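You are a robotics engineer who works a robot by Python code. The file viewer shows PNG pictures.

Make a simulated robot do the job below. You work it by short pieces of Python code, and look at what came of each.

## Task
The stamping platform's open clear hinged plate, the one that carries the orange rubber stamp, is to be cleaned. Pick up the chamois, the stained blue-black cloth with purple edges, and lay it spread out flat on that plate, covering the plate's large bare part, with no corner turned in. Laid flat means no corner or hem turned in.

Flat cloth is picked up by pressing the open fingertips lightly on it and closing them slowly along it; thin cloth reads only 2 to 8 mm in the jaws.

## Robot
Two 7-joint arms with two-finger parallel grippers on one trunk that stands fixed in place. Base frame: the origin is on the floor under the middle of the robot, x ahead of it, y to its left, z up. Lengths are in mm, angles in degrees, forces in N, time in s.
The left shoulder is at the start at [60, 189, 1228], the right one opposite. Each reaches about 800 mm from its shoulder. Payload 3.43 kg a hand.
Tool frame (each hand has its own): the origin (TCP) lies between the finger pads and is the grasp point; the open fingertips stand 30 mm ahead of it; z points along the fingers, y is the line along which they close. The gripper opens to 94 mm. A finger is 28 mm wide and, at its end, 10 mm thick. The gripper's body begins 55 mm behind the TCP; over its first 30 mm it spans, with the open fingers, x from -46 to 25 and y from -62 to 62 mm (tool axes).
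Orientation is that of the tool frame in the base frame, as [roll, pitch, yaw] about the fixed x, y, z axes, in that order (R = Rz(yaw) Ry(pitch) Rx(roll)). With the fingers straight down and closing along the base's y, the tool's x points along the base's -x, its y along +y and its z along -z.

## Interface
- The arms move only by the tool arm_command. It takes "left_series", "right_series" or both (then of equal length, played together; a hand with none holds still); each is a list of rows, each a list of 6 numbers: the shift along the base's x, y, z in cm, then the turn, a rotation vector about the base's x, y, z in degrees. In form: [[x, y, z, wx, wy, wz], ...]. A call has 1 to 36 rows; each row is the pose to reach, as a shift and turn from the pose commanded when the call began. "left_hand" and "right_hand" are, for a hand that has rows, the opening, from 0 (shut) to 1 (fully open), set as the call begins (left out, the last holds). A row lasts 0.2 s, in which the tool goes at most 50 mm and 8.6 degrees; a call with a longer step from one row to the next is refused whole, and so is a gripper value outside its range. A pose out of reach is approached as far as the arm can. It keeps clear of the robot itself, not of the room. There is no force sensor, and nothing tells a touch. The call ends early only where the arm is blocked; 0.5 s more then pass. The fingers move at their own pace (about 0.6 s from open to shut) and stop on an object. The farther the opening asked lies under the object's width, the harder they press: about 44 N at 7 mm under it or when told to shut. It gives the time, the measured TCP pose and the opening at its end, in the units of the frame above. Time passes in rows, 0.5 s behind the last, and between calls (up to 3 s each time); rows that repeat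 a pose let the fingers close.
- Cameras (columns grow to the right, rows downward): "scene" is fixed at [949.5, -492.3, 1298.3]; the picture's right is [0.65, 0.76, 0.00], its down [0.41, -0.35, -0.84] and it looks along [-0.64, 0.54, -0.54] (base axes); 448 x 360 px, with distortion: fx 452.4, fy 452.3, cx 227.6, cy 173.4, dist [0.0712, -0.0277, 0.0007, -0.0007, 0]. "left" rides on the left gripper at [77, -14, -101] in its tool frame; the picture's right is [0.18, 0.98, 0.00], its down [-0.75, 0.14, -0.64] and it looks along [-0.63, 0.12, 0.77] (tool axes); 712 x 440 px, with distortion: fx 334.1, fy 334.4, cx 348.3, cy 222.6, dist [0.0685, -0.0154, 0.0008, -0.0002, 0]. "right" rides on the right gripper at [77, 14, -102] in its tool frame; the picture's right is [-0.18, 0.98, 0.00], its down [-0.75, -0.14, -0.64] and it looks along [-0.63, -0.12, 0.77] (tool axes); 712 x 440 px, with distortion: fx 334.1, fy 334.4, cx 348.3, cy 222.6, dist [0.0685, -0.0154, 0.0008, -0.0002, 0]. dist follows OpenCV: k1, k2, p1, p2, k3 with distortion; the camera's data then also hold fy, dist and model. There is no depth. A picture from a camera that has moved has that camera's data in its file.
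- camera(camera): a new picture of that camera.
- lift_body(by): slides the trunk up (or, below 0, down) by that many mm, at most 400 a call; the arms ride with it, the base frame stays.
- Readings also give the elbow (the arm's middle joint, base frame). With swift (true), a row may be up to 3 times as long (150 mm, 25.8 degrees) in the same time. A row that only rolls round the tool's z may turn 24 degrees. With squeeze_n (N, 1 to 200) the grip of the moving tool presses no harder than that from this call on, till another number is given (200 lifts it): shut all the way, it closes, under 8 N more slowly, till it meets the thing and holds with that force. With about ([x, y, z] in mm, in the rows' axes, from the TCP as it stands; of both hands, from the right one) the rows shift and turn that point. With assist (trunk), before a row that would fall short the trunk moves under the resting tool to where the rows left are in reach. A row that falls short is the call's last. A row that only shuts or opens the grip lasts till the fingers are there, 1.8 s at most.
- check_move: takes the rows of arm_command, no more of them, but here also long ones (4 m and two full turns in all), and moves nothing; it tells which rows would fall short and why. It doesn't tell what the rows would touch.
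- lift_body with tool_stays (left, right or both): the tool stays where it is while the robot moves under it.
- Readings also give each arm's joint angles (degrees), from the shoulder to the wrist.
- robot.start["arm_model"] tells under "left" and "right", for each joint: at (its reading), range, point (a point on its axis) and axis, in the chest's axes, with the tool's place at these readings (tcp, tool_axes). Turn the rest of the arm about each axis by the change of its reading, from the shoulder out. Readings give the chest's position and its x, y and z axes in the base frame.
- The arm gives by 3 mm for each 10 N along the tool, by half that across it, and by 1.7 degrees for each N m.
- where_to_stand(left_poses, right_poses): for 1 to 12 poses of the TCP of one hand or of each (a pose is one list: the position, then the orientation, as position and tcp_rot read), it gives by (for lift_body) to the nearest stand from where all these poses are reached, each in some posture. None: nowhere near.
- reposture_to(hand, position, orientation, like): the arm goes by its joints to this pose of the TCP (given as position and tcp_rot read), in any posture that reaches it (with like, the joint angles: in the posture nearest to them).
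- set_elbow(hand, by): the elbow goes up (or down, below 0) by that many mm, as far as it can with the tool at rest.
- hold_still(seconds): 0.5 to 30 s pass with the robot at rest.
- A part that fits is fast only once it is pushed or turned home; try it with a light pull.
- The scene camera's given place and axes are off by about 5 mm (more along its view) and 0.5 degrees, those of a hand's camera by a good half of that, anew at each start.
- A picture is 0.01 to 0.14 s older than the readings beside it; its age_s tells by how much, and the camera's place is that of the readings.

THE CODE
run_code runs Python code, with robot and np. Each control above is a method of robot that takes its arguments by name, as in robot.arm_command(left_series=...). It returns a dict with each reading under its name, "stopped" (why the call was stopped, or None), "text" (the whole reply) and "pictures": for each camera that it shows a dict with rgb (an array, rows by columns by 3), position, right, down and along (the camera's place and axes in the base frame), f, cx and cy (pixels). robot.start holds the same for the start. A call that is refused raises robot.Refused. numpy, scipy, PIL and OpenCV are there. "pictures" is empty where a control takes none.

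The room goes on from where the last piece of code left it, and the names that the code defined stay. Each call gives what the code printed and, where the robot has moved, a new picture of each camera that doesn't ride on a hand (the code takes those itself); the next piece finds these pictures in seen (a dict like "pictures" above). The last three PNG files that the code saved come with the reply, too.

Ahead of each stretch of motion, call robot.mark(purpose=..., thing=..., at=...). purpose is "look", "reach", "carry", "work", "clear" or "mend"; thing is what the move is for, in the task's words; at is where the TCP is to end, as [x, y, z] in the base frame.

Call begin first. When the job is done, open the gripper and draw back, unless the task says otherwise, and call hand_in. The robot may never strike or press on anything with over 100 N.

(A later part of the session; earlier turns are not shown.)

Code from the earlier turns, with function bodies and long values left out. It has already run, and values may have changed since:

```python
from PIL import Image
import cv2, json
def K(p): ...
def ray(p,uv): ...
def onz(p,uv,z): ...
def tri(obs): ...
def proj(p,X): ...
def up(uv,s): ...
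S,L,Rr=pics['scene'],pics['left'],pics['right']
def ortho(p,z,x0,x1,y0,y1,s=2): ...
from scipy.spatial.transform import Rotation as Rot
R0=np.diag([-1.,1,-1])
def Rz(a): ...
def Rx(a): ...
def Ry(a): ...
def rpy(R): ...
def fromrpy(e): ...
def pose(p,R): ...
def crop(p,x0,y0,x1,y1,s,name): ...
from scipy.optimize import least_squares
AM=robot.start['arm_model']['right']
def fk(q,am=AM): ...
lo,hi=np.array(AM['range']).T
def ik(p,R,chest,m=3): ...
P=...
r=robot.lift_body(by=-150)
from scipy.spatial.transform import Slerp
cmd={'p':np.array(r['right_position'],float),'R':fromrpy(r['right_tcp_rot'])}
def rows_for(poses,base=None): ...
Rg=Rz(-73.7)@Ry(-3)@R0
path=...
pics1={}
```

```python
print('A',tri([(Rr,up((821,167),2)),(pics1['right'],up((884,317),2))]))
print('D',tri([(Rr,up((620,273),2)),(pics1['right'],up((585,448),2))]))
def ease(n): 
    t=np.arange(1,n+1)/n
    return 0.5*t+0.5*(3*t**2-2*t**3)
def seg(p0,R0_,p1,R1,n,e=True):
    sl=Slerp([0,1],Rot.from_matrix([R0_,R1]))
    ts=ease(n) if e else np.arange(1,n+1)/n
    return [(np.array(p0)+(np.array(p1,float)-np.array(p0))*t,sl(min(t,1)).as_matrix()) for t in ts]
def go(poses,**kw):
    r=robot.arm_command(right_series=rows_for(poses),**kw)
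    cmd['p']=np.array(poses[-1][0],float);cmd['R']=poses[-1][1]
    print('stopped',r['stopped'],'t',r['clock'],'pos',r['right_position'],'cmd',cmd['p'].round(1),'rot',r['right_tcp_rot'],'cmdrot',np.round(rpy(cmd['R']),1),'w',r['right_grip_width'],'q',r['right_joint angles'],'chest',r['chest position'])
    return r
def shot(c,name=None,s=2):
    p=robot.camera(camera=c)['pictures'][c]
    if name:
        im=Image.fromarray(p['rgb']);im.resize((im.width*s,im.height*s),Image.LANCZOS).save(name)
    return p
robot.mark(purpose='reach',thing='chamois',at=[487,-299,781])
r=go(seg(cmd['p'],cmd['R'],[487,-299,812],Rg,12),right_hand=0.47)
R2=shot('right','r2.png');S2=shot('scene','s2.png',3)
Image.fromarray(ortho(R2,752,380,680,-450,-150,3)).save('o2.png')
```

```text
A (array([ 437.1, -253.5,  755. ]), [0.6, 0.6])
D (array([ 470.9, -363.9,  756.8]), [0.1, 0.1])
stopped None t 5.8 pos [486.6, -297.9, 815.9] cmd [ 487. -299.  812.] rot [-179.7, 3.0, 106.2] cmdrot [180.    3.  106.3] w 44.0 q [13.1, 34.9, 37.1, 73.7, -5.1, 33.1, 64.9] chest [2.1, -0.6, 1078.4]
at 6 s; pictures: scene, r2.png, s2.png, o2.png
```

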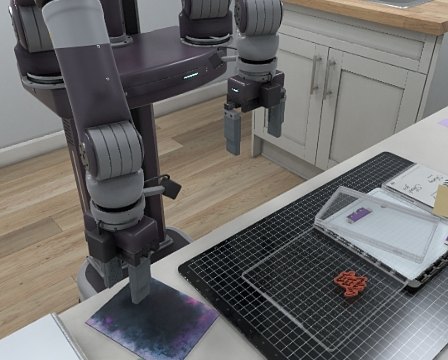

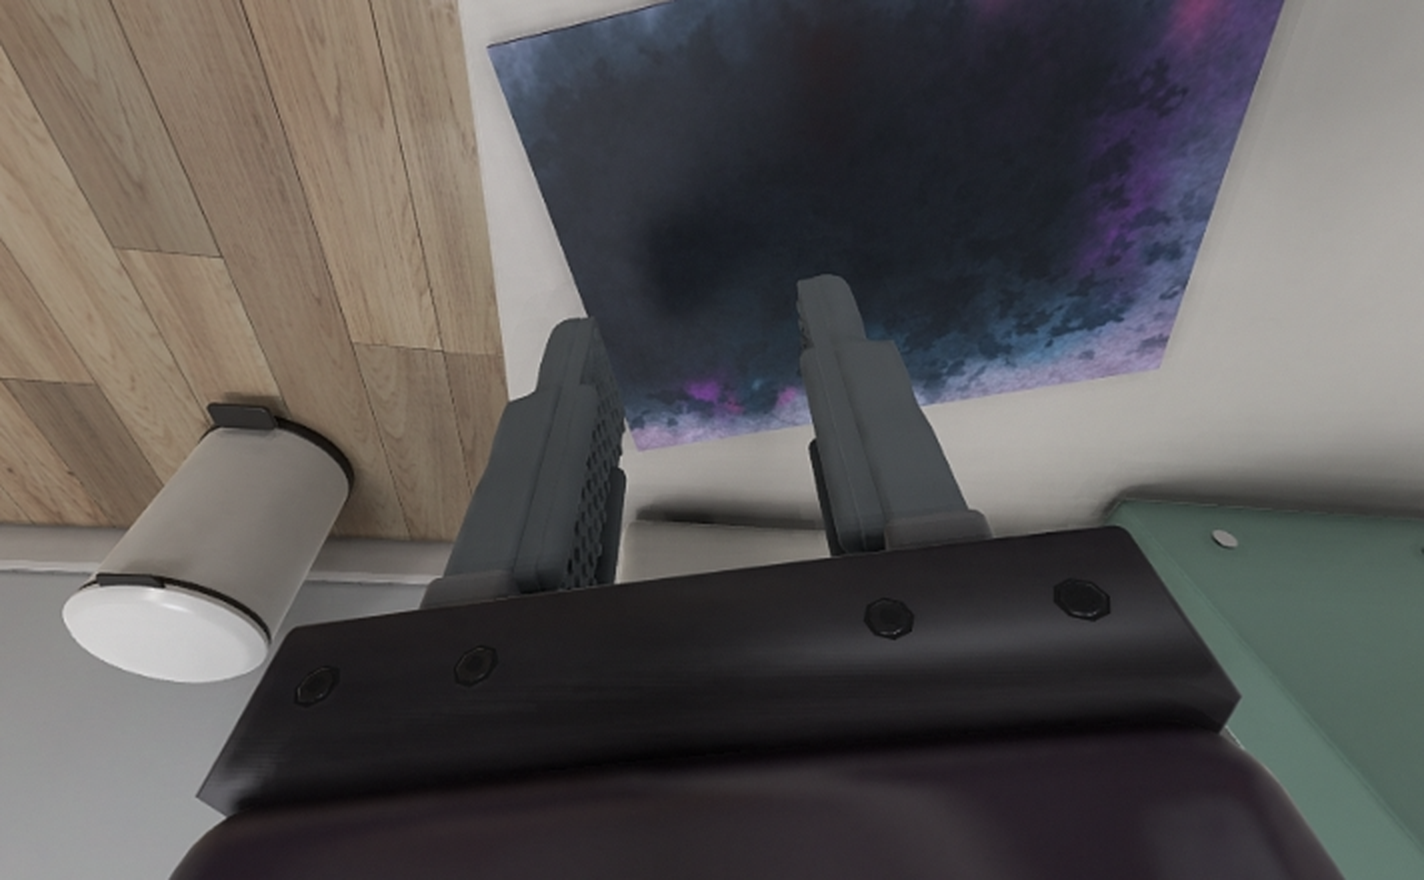

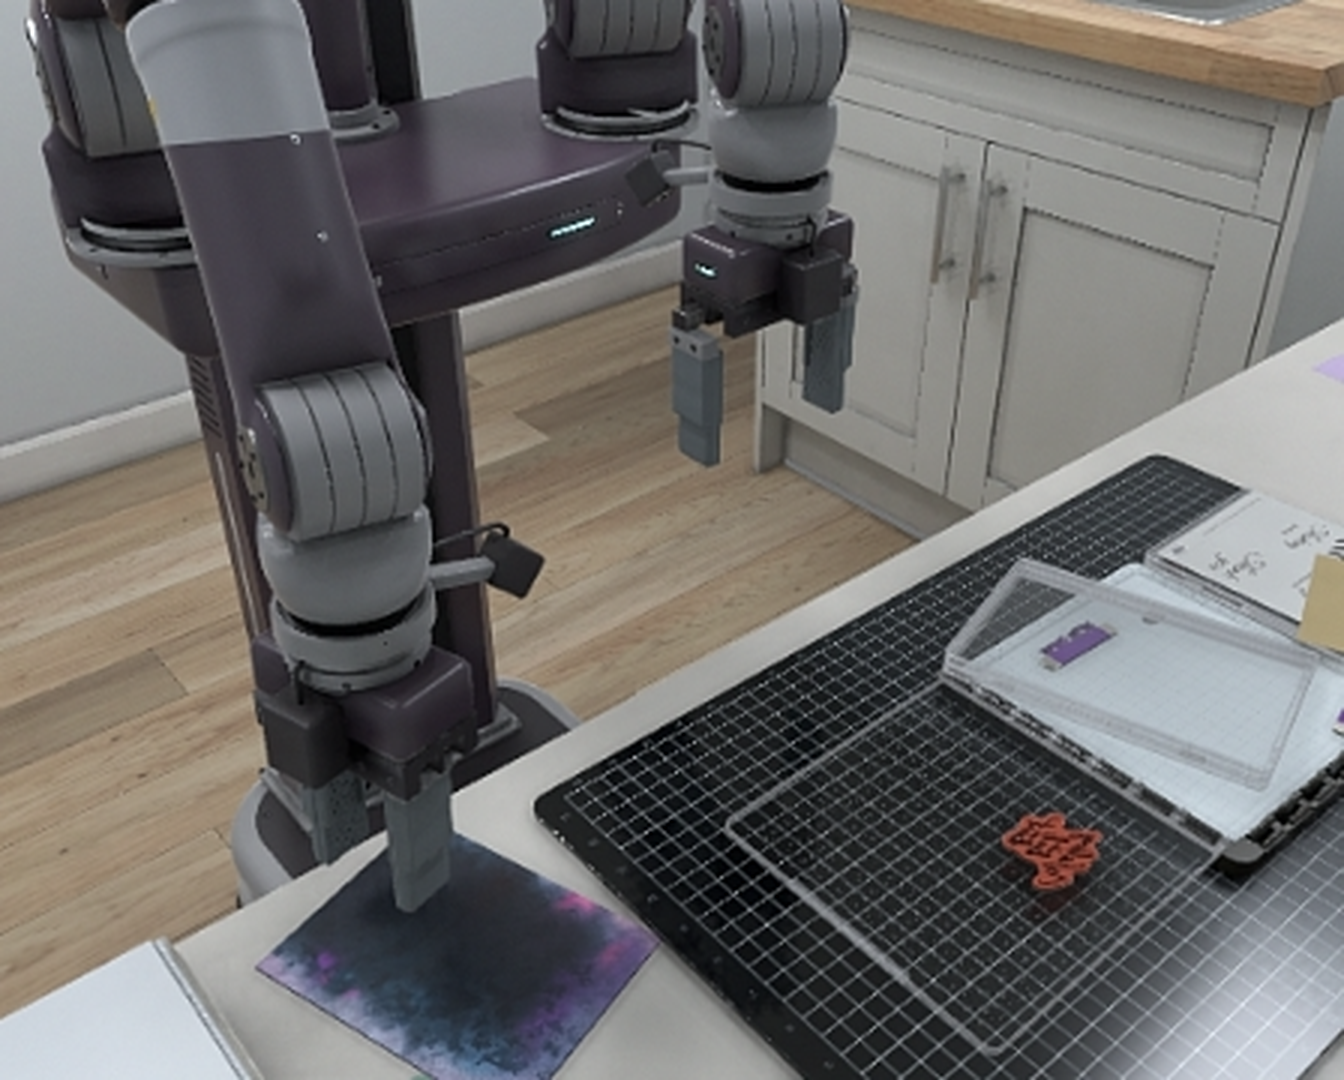

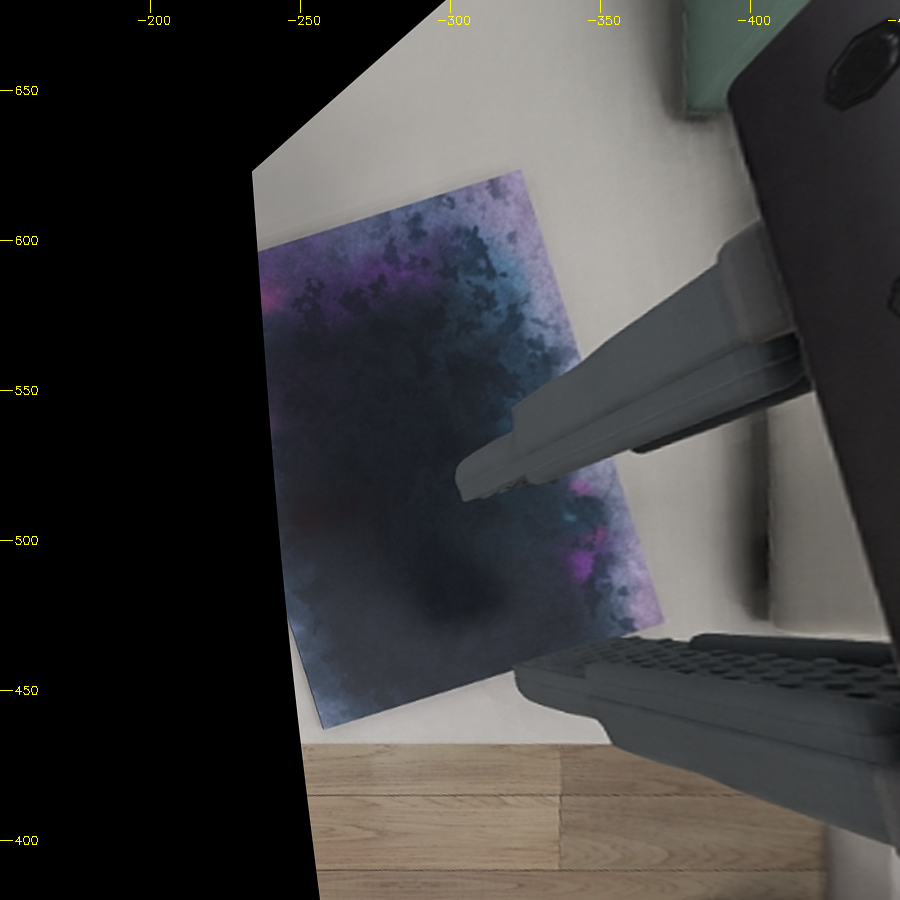

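```python
R1=pics1['right'];L1=pics1['left']
views={'R0':(Rr,'r'),'R1':(R1,'r'),'R2':(R2,'r'),'S':(S,'s'),'L0':(L,'l'),'L1':(L1,'l')}
obs={
'A':{'S':up((422,816),3),'R0':(290+(723+.5)/6-.5,70+(81+.5)/6-.5),'R1':up((884,316),2),'R2':up((488,47),2)},
'D':{'S':up((255,967),3),'R0':(290+(119+.5)/6-.5,70+(402+.5)/6-.5),'R1':up((585,448),2),'R2':up((638,451),2)},
'C':{'R0':(290+(488+.5)/6-.5,70+(972+.5)/6-.5),'R2':up((1160,367),2),'L0':up((120,289),2)},
'B':{'S':up((660,940),3),'R0':(290+(995+.5)/6-.5,70+(773+.5)/6-.5),'L0':up((298,274),2),'L1':up((152,414),2)},
'spot':{'S':up((325,961),3),'R0':(290+(287+.5)/6-.5,70+(474+.5)/6-.5),'R1':up((666,476),2),'R2':up((704,390),2)},
'g0':{'S':up((566,797),3),'R0':up((954,226),2),'L0':up((299,98),2),'L1':up((118,199),2)},
}
def adj(p,e):
    Rm=np.array([p['right'],p['down'],p['along']]).T
    U,_,Vt=np.linalg.svd(Rm);Rm=U@Vt
    R2_=Rm@Rot.from_rotvec(np.radians(e[3:])).as_matrix()
    q=dict(p);q['position']=np.array(p['position'])+Rm@e[:3];q['right'],q['down'],q['along']=R2_.T
    return q
names=list(obs)
X0=np.array([tri([(views[v][0],uv) for v,uv in obs[n].items()])[0] for n in names])
def res(x):
    E={'r':x[:6],'s':x[6:12],'l':x[12:18]};zc=x[18];X=x[19:].reshape(-1,3)
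    out=[E['r'][:3]/2,E['r'][3:]/.25,E['l'][:3]/2,E['l'][3:]/.25,E['s'][:3]/4,E['s'][3:]/.4]
    for i,n in enumerate(names):
        for v,uv in obs[n].items():
            p,k=views[v]
            out.append((proj(adj(p,E[k]),X[i])[0]-uv)/(0.7 if k!='l' else 1))
        if n!='g0': out.append([(X[i,2]-zc)/.2])
    return np.concatenate(out)
x0=np.r_[np.zeros(18),753,X0.ravel()]
sol=least_squares(res,x0);x=sol.x
cov=np.linalg.inv(sol.jac.T@sol.jac)
print(x[:18].reshape(3,6).round(2),'zc',x[18],np.sqrt(cov[18,18]),'cost',sol.cost)
PX=dict(zip(names,x[19:].reshape(-1,3)));print(PX)
E={'r':x[:6],'s':x[6:12],'l':x[12:18]}
for a,b in ['AB','BC','CD','DA']:
    d=PX[b]-PX[a];print(a,b,np.linalg.norm(d).round(1),np.degrees(np.arctan2(d[1],d[0])).round(1))
print(sol.fun.round(1))
```

```text
[[-1.74 -0.81 -2.21 -0.02 -0.12  0.12]
 [-2.81 -0.21  4.12 -0.02 -0.36  0.16]
 [-0.06  1.47  2.02 -0.24  0.22 -0.18]] zc 755.2081196076375 1.773598338496949 cost 11.031180324629984
{'A': array([ 435.61684712, -255.22192508,  755.14410423]), 'D': array([ 470.43713775, -367.1269956 ,  755.22896701]), 'C': array([ 619.78895792, -320.33290155,  755.20106807]), 'B': array([ 585.88800856, -209.16328348,  755.21149616]), 'spot': array([ 489.69669422, -340.0267936 ,  755.2549626 ]), 'g0': array([ 477.59245003, -188.77594042,  755.96340434])}
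A B 157.2 17.0
B C 116.2 -73.0
C D 156.5 -162.6
D A 117.2 107.3
[-0.9 -0.4 -1.1 -0.1 -0.5  0.5 -0.   0.7  1.  -0.9  0.9 -0.7 -0.7 -0.1
  1.  -0.1 -0.9  0.4 -0.4 -0.  -0.7  1.1  0.9  0.2 -0.5  0.1 -0.3  0.4
 -0.4 -0.4  0.5 -0.6 -0.2  0.1 -0.6  0.1  0.4 -0.4  0.   0.4  0.4  0.1
 -0.  -0.2 -0.4 -0.4  0.6  0.1  0.   0.5 -0.5  0.   0.5 -0.3 -0.6 -0.1
 -0.3 -0.9  0.6 -0.2  0.2 -0.6  1.2  1.1 -0.6 -0.6  1.  -0.2 -0.1]
at 6 s; pictures: none, as the robot has not moved
```

```python
cmd['p']=np.array([486.6,-297.9,815.9])
Rg=Rz(-72.8)@Ry(-3)@R0
G=np.array([485.,-299.6,783])
robot.mark(purpose='reach',thing='chamois',at=G.tolist())
ps=[([485.6,-299,804],Rg),([485,-299.6,793],Rg),([485,-299.6,787],Rg),([485,-299.6,784.5],Rg),(G,Rg)]
r=go(ps)
R3=shot('right','r3.png');S3=shot('scene')
crop(S3,60,220,260,360,6,'s3.png')
```

```text
stopped None t 7.1 pos [484.1, -300.4, 782.7] cmd [ 485.  -299.6  783. ] rot [-180.0, 3.4, 107.1] cmdrot [180.    3.  107.2] w 44.0 q [13.4, 39.0, 38.3, 71.8, -5.9, 29.3, 64.7] chest [2.1, -0.5, 1078.4]
at 7 s; pictures: scene, r3.png, s3.png
```

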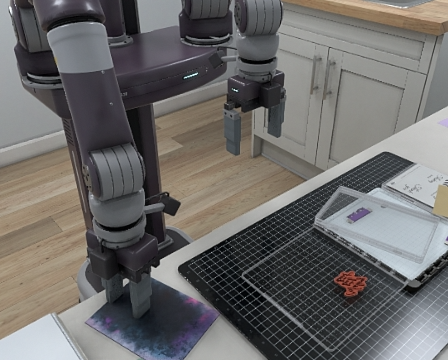

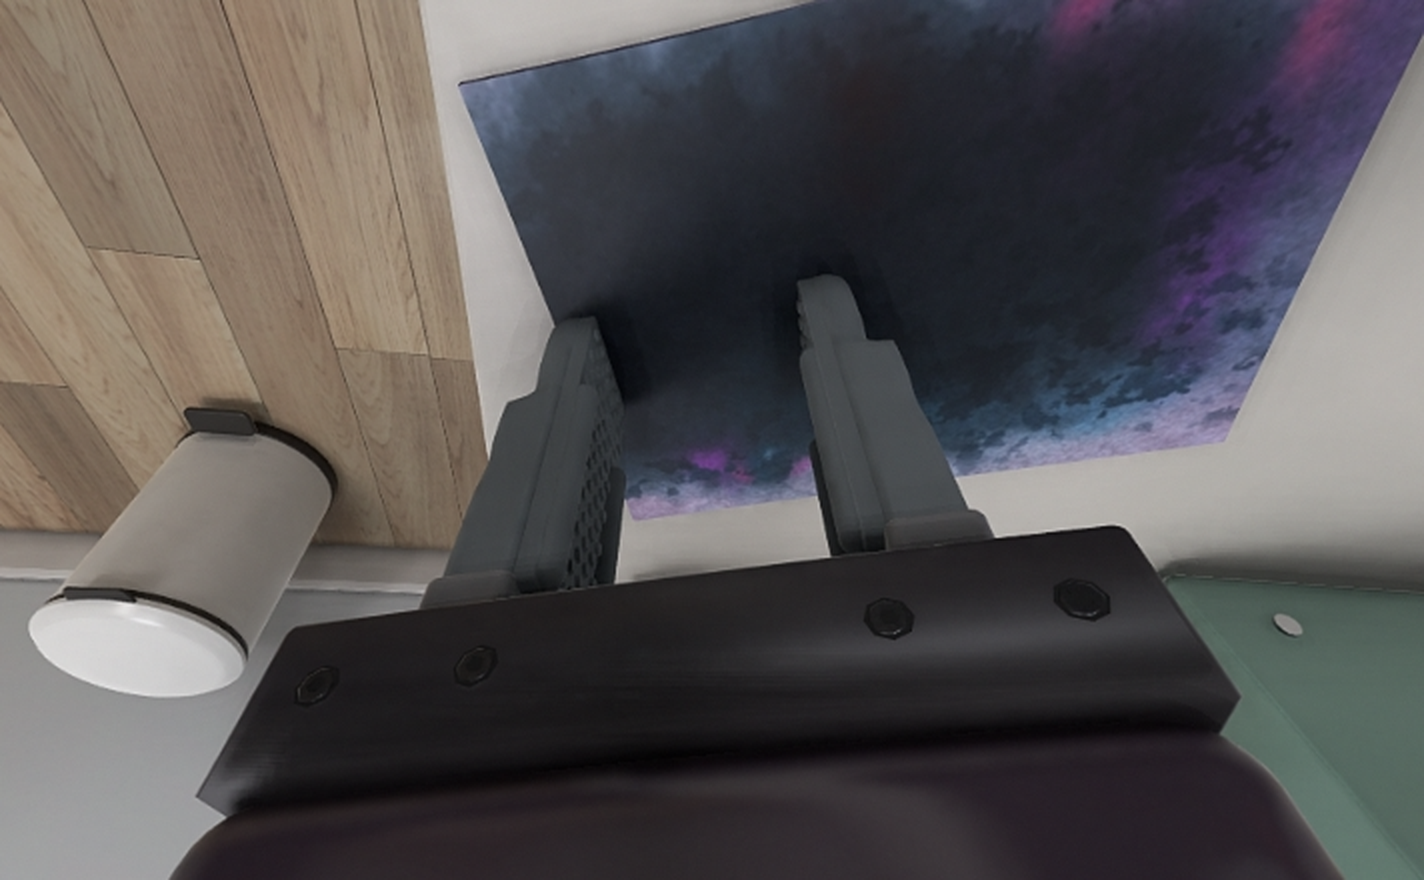

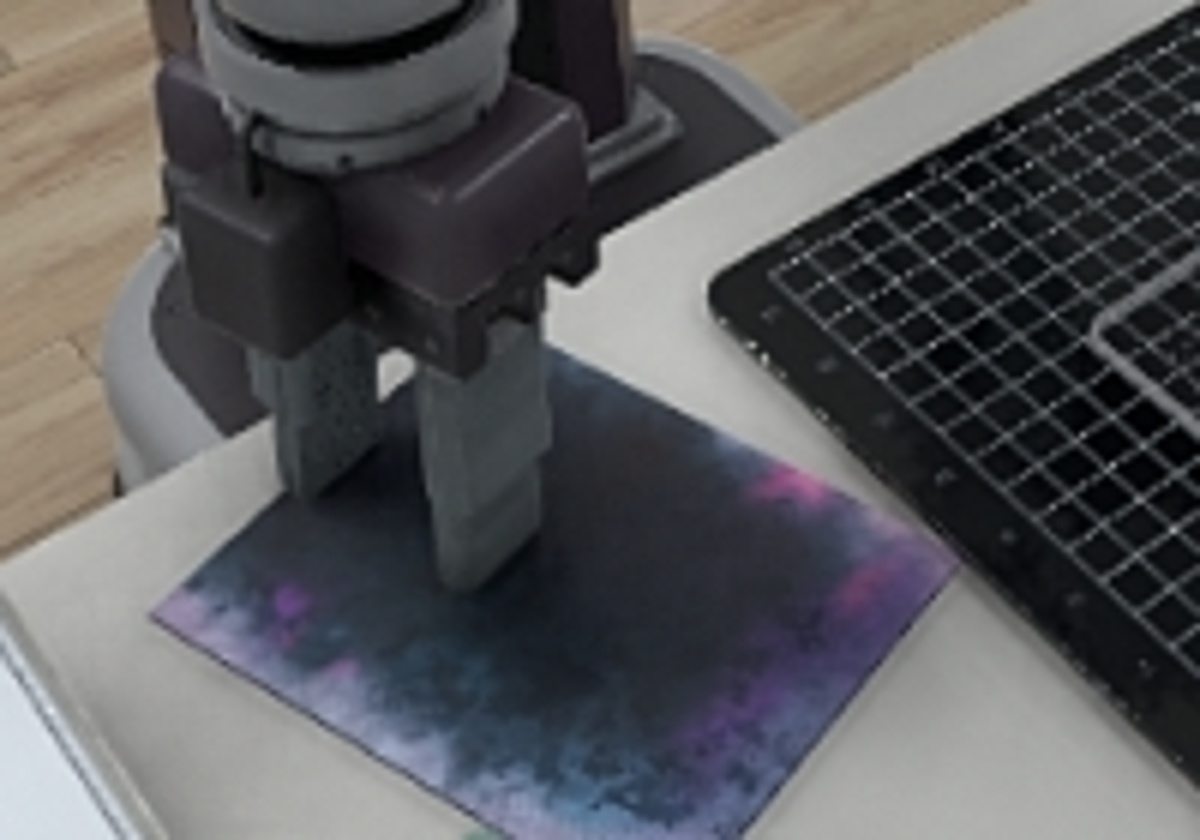

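```python
G=np.array([485.3,-299.5,780])
robot.mark(purpose='reach',thing='chamois',at=G.tolist())
r=go([(G,Rg)])
R4=shot('right','r4.png')
print(R3['position'],R4['position'])
# image shift of the cloth between the two pictures
g3=cv2.cvtColor(R3['rgb'],cv2.COLOR_RGB2GRAY);g4=cv2.cvtColor(R4['rgb'],cv2.COLOR_RGB2GRAY)
pts=np.array([up(u,2) for u in [(460,84),(1224,441),(708,459),(1082,14),(1190,300)]],np.float32)
p2,st,err=cv2.calcOpticalFlowPyrLK(g3,g4,pts,None,winSize=(21,21))
print(p2-pts)
print([ (proj(R4,onz(R3,tuple(u),753))[0]-u).round(2) for u in pts])
```

```text
stopped None t 7.5 pos [484.2, -300.2, 782.3] cmd [ 485.3 -299.5  780. ] rot [179.9, 3.4, 107.1] cmdrot [180.    3.  107.2] w 44.0 q [13.4, 39.3, 38.2, 71.5, -5.8, 29.3, 64.6] chest [1.3, -0.2, 1078.6]
[ 473.7 -216.7  879.7] [ 473.7 -216.6  879.4]
[[ 0.9486542  -0.6815338 ]
 [ 1.0496216  -1.7189178 ]
 [ 0.32965088 -0.16540527]
 [ 0.26226807  2.3570557 ]
 [ 0.7084961   0.02833557]]
[array([-0.65,  0.85]), array([-0.33,  0.55]), array([-0.33,  0.7 ]), array([-0.44,  0.85]), array([-0.36,  0.65])]
at 8 s; pictures: scene, r4.png
```

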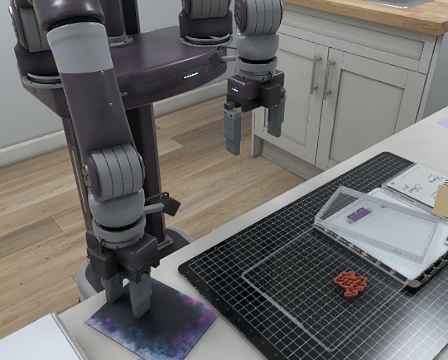

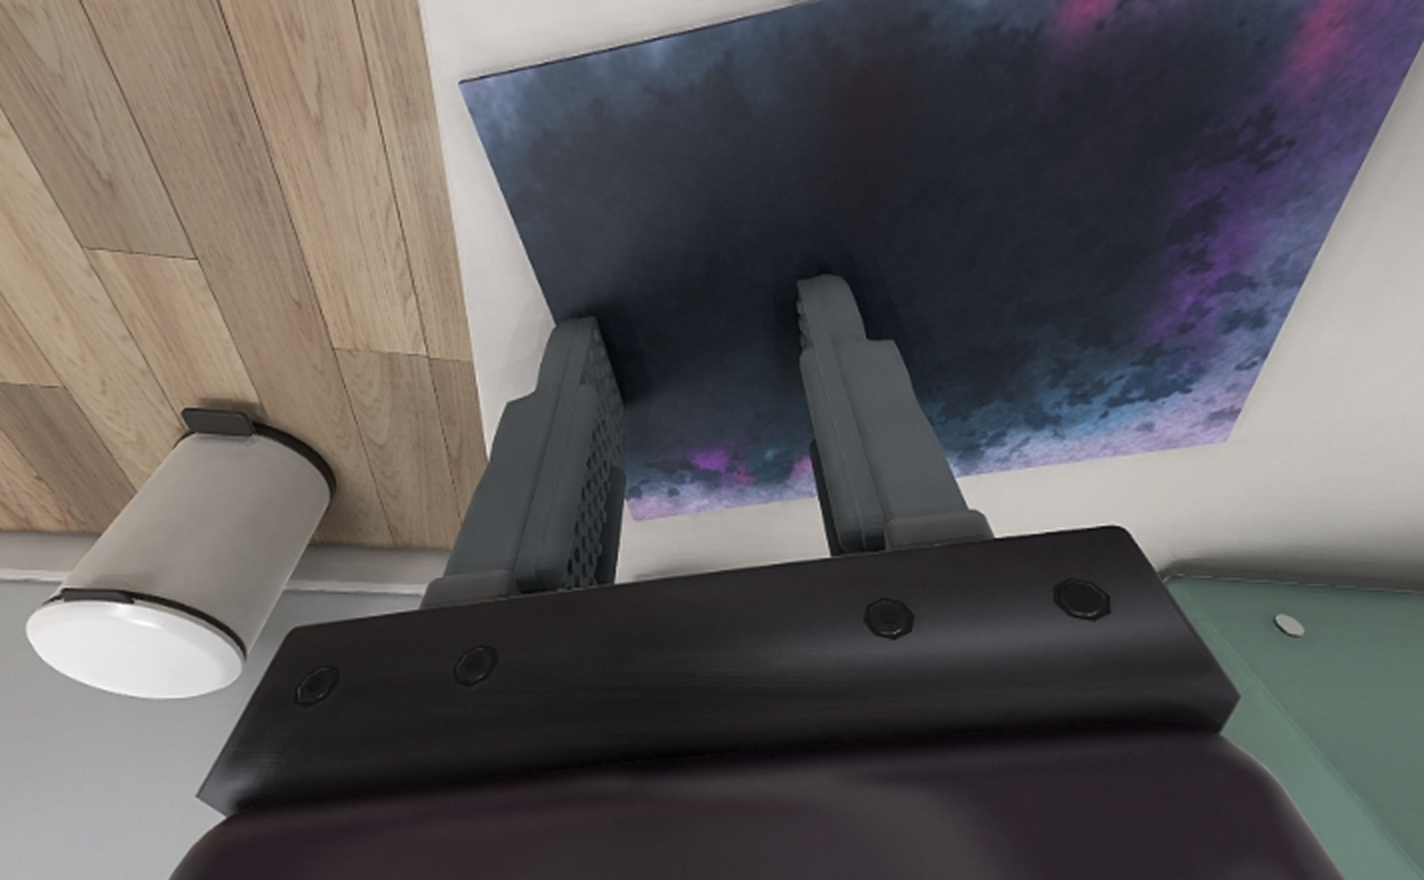

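```python
robot.mark(purpose='reach',thing='chamois',at=[484,-300,782])
r=go([(G,Rg)],right_hand=0.0,squeeze_n=15)
R5=shot('right','r5.png');S5=shot('scene')
crop(S5,60,220,260,360,6,'s5.png')
```

```text
stopped None t 10.7 pos [486.4, -299.7, 783.3] cmd [ 485.3 -299.5  780. ] rot [179.9, 2.8, 107.0] cmdrot [180.    3.  107.2] w 9.3 q [13.6, 39.6, 37.9, 71.3, -4.7, 29.7, 63.4] chest [2.8, 1.3, 1079.4]
at 11 s; pictures: scene, r5.png, s5.png
```

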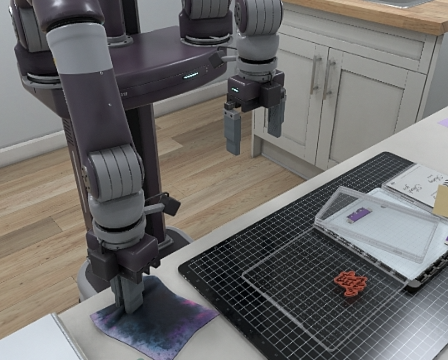

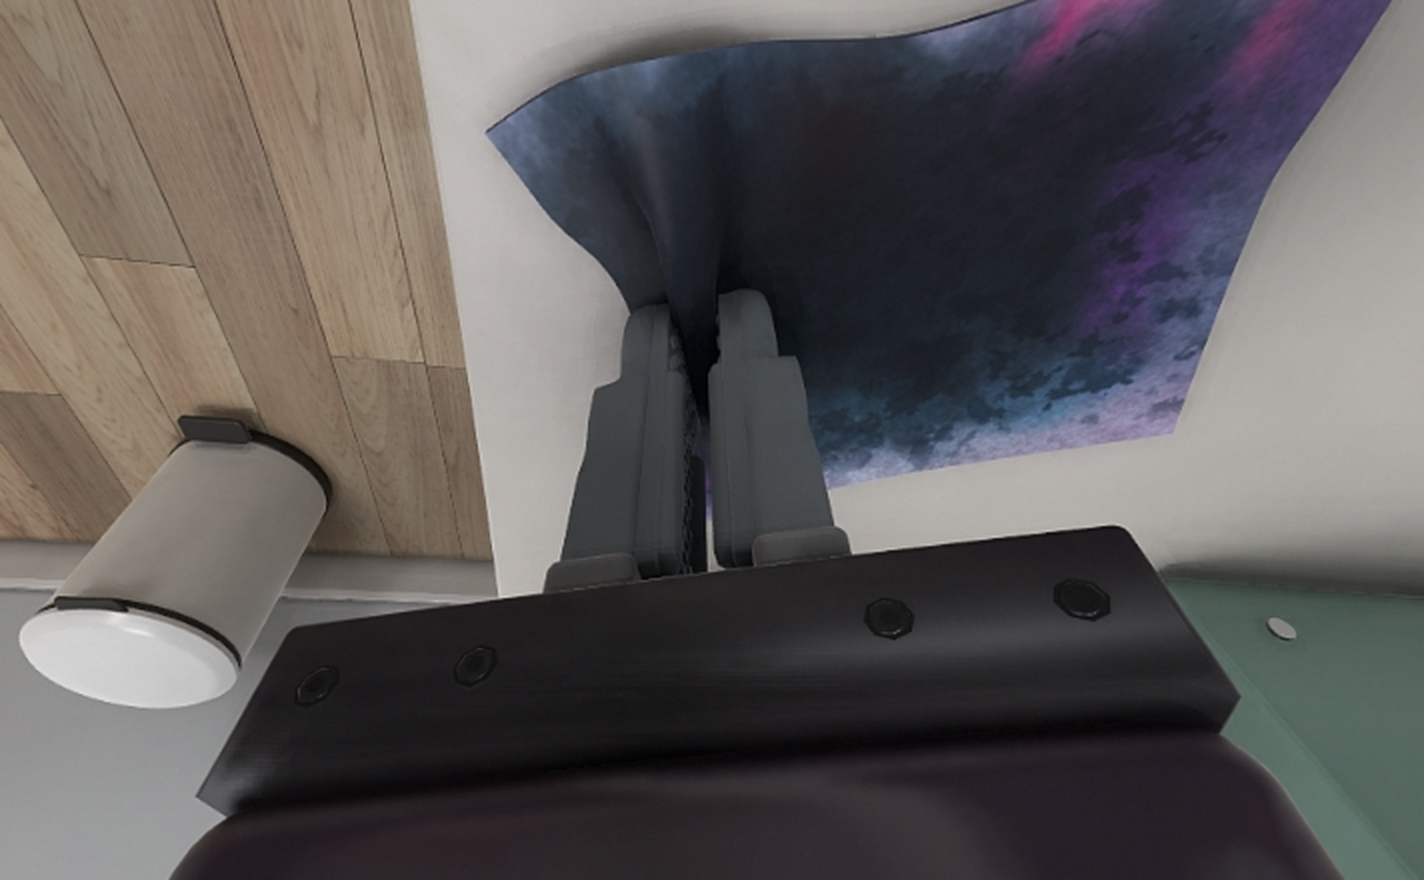

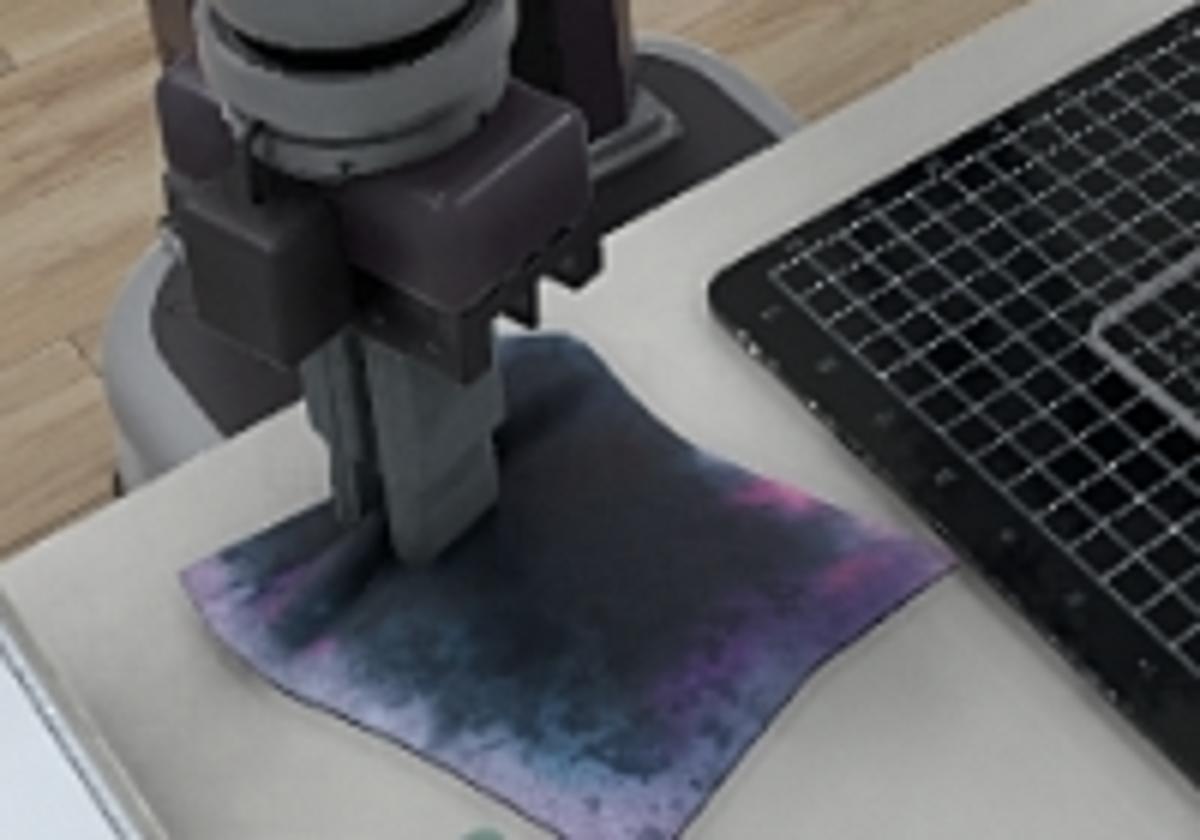

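```python
robot.mark(purpose='carry',thing='chamois',at=[530,-255,900])
Rm=Rz(-55)@Ry(-4)@R0
ps=[([485.5,-299.5,782],Rg),([485.5,-299.5,784],Rg),([486,-299,790],Rg),([488,-298,802],Rg),([493,-296,822],Rg),([501,-292,846],Rz(-71)@Ry(-3)@R0),([511,-284,870],Rz(-67)@Ry(-3)@R0),([521,-271,889],Rz(-61)@Ry(-4)@R0),([530,-255,900],Rm)]
r=go(ps,right_hand=0.0,squeeze_n=30)
R6=shot('right','r6.png');S6=shot('scene');L6=shot('left','l6.png')
crop(S6,60,160,300,360,5,'s6.png')
```

```text
stopped None t 13.0 pos [530.6, -255.7, 897.9] cmd [ 530. -255.  900.] rot [-179.9, 4.2, 124.7] cmdrot [180.   4. 125.] w 8.3 q [6.7, 31.4, 29.8, 71.1, -4.5, 44.9, 51.8] chest [3.0, 0.0, 1079.2]
at 13 s; pictures: scene, r6.png, l6.png, s6.png
```

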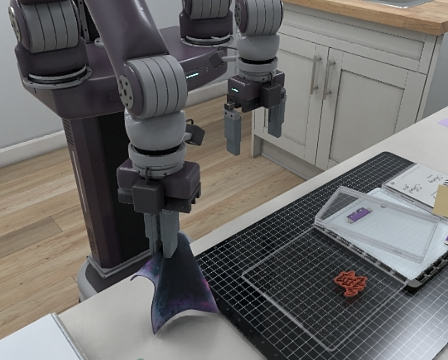

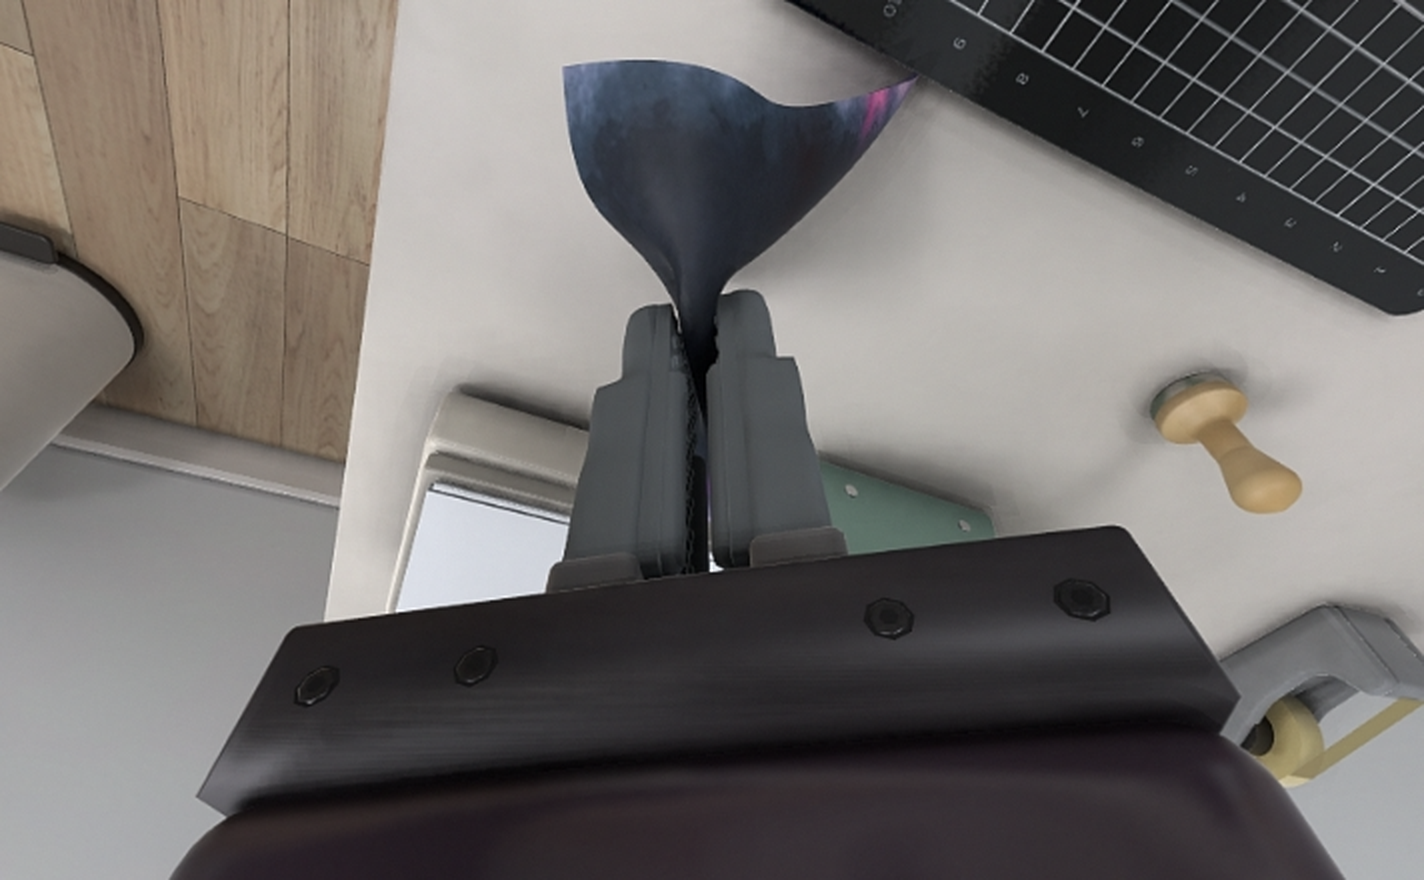

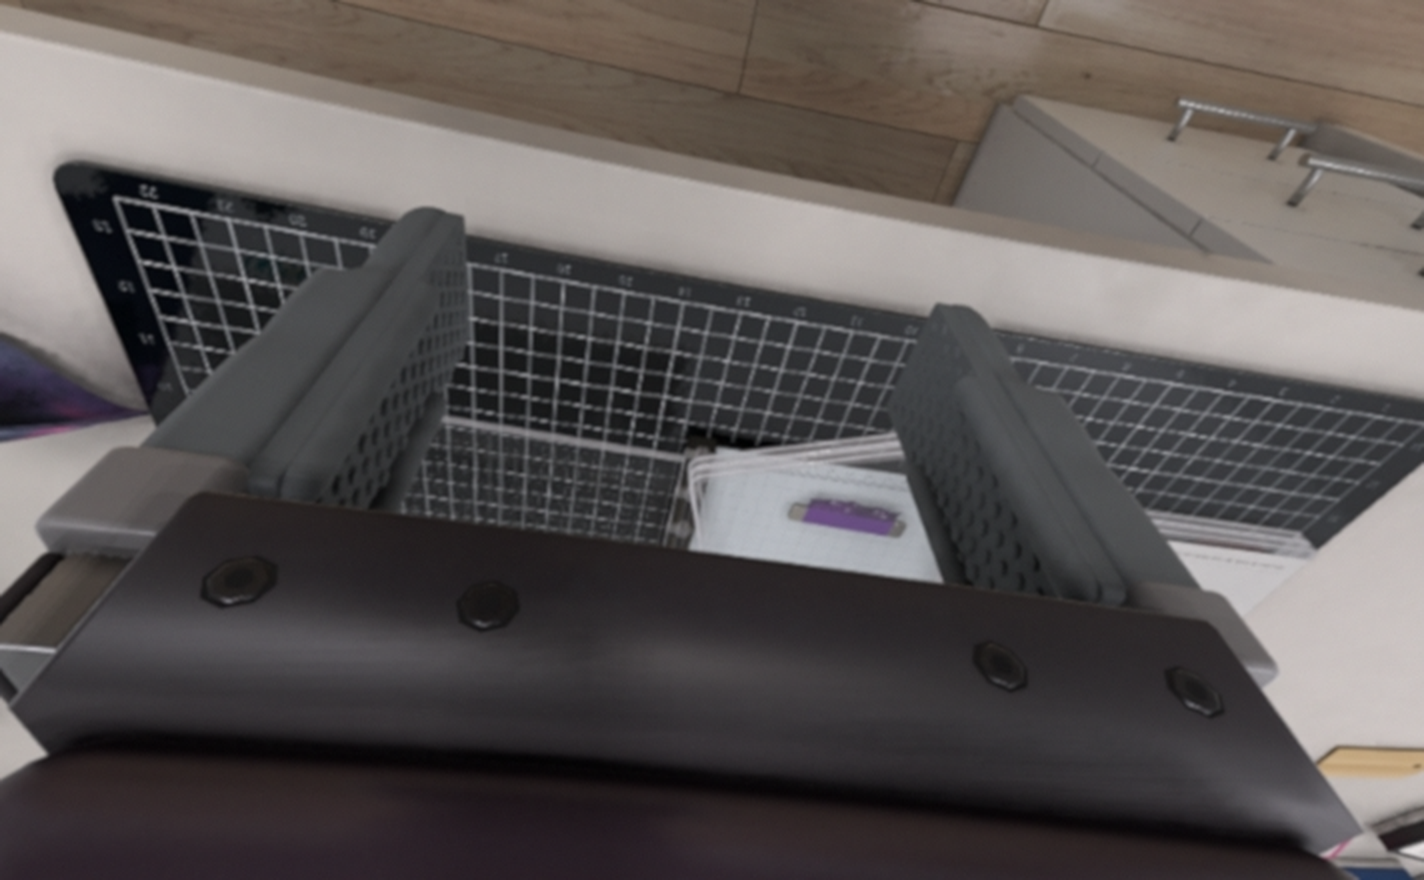

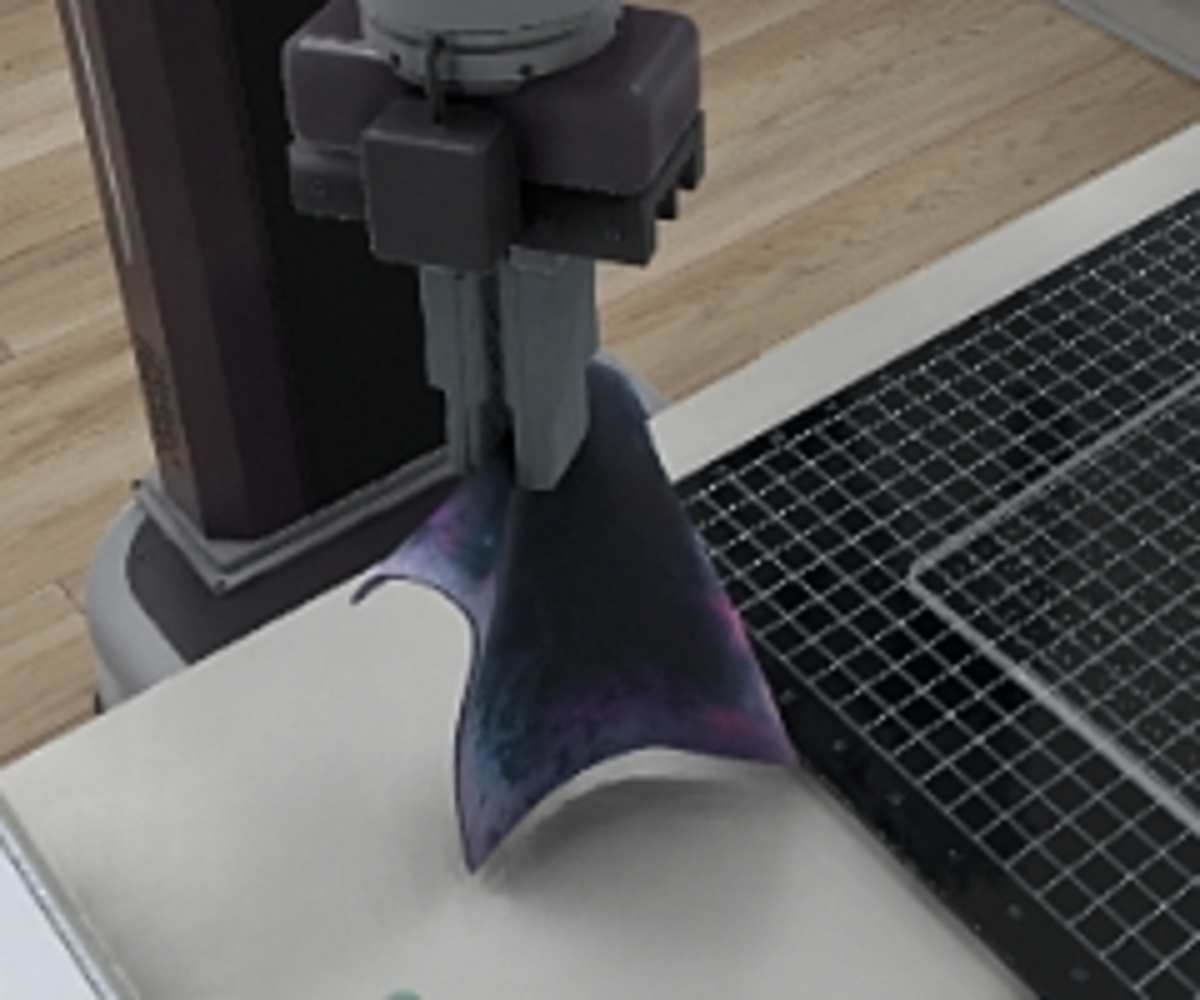

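```python
def cs(uv,x0,y0,s): return (x0+(uv[0]+.5)/s-.5,y0+(uv[1]+.5)/s-.5)
aS=lambda p:adj(p,E['s']);aR=lambda p:adj(p,E['r']);aL=lambda p:adj(p,E['l'])
print('B',tri([(aS(S6),cs((795,766),60,160,5)),(aR(R6),up((917,77),2)),(aL(L6),up((150,412),2))]))
for z in [755,760,770]: print('C',onz(aS(S6),cs((473,874),60,160,5),z))
# plate corners
pc={'near hinge':[(aS(S),cs((535,155),225,200,6)),(aR(Rr),cs((1135,208),520,110,6))],
'far hinge':[(aS(S),cs((1100,492),225,200,6)),(aR(Rr),cs((742,930),520,110,6))],
'far free':[(aS(S),cs((636,915),225,200,6)),(aL(L),up((422,470),2))],
'stamp':[(aS(S),up((1053,850),3)),(aR(Rr),up((1217,480),2)),(aL(L),up((575,443),2))]}
for k,v in pc.items(): print(k,tri(v))
for z in [758,761,764]: print('near free',onz(aS(S),cs((100,452),225,200,6),z))
ims=[ortho(aS(S),766,520,770,-170,90,2),ortho(aR(Rr),766,520,770,-170,90,2),ortho(aL(L),766,520,770,-170,90,2)]
ims2=[ortho(aR(R1),766,520,770,-170,90,2),ortho(aL(L1),766,520,770,-170,90,2),ortho(aR(R6),766,520,770,-170,90,2)]
Image.fromarray(np.vstack([np.hstack(ims),np.hstack(ims2)])).save('o.png')
```

```text
B (array([ 585.4, -209.8,  755.2]), [0.6, 0.8, 0.3])
C [ 554.83607596 -303.01627114  755.        ]
C [ 558.43996062 -304.76328461  760.        ]
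C [ 565.64772996 -308.25731154  770.        ]
near hinge (array([554.1,  37.1, 769.8]), [0.8, 0.8])
far hinge (array([737.6,  39.3, 770.6]), [3.1, 3.1])
far free (array([ 738.3, -141.3,  765.1]), [1.0, 1.0])
stamp (array([681.4, -22.1, 769. ]), [1.9, 2.4, 2.6])
near free [ 551.73802735 -135.66702949  758.        ]
near free [ 553.9296777  -137.65382741  761.        ]
near free [ 556.12132806 -139.64062533  764.        ]
at 13 s; pictures: o.png
```

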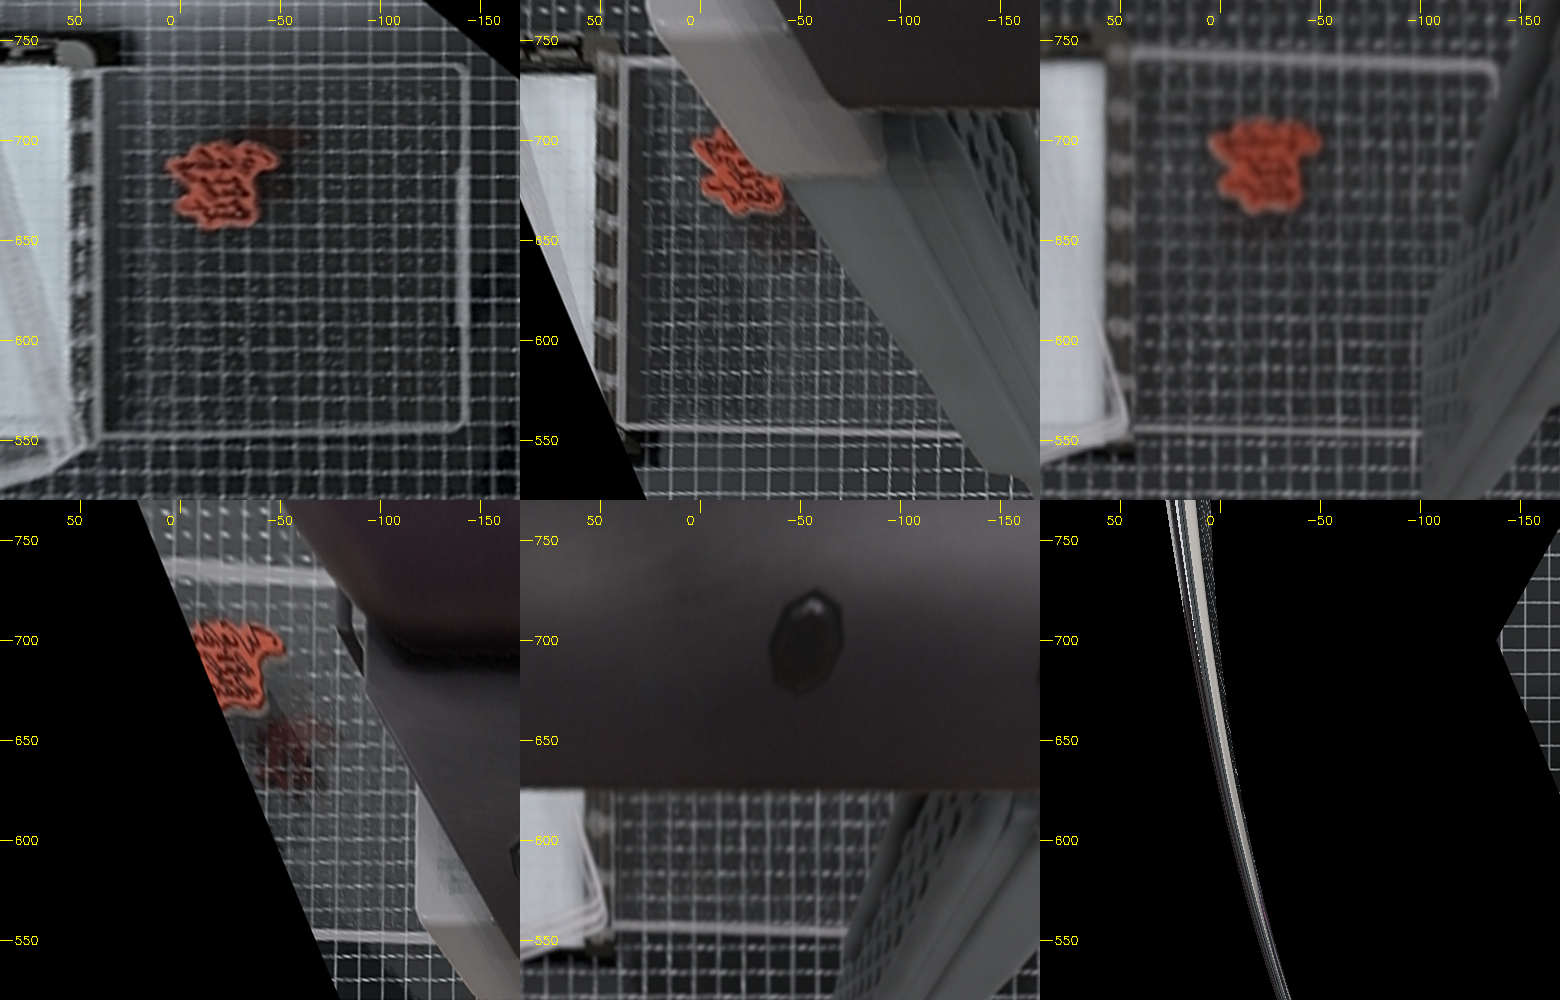

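```python
def cr(p,x0,y0,x1,y1,s): return np.array(Image.fromarray(p['rgb'][y0:y1,x0:x1]).resize(((x1-x0)*s,(y1-y0)*s),Image.BICUBIC))
Image.fromarray(np.vstack([np.hstack([cr(S,190,285,250,335,10),cr(S5,190,285,250,335,10)]),np.hstack([cr(S6,190,285,250,335,10),cr(R6,425,12,485,62,10)])])).save('a.png')
Image.fromarray(np.vstack([np.hstack([cr(L1,0,70,120,230,5),cr(L6,0,70,120,230,5)])])).save('b.png')
Image.fromarray(np.hstack([cr(Rr,425,170,485,230,10),cr(L,120,110,180,170,10)])).save('c.png')
def flow(a,b,pts,w=15):
    ga=cv2.cvtColor(a['rgb'],cv2.COLOR_RGB2GRAY).astype(np.float32);gb=cv2.cvtColor(b['rgb'],cv2.COLOR_RGB2GRAY).astype(np.float32)
    out=[]
    for u,v in pts:
        A=ga[v-w:v+w+1,u-w:u+w+1];B=gb[v-w:v+w+1,u-w:u+w+1]
        M=np.eye(2,3,dtype=np.float32)
        try:
            _,M=cv2.findTransformECC(A,B,M,cv2.MOTION_TRANSLATION,(3,100,1e-5),None,1);out.append(M[:,2].round(2).tolist())
        except Exception as e: out.append(None)
    return out
print('left',flow(L1,L6,[(50,100),(110,120),(280,150),(420,180),(640,210),(420,257),(600,65)]))
print('scene',flow(S,S6,[(215,268),(262,330),(300,215),(385,165),(350,283),(360,215),(320,70)],11))
print(L1['position'],L6['position'])
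```

```text
left [[-1.2799999713897705, -0.3100000023841858], [-1.090000033378601, -0.4699999988079071], [-0.20000000298023224, -0.28999999165534973], [0.33000001311302185, -0.009999999776482582], [0.9100000262260437, 0.1599999964237213], [0.20999999344348907, 0.33000001311302185], [-0.0, 0.17000000178813934]]
scene [[-0.12999999523162842, -0.18000000715255737], [-0.23000000417232513, -0.20000000298023224], [-0.03999999910593033, -0.07999999821186066], [0.009999999776482582, -0.019999999552965164], [-0.10999999940395355, -0.10999999940395355], [-0.05999999865889549, -0.09000000357627869], [0.0, 0.009999999776482582]]
[ 336.5    7.4 1020. ] [ 336.8    7.6 1019.5]
at 13 s; pictures: a.png, b.png, c.png
```

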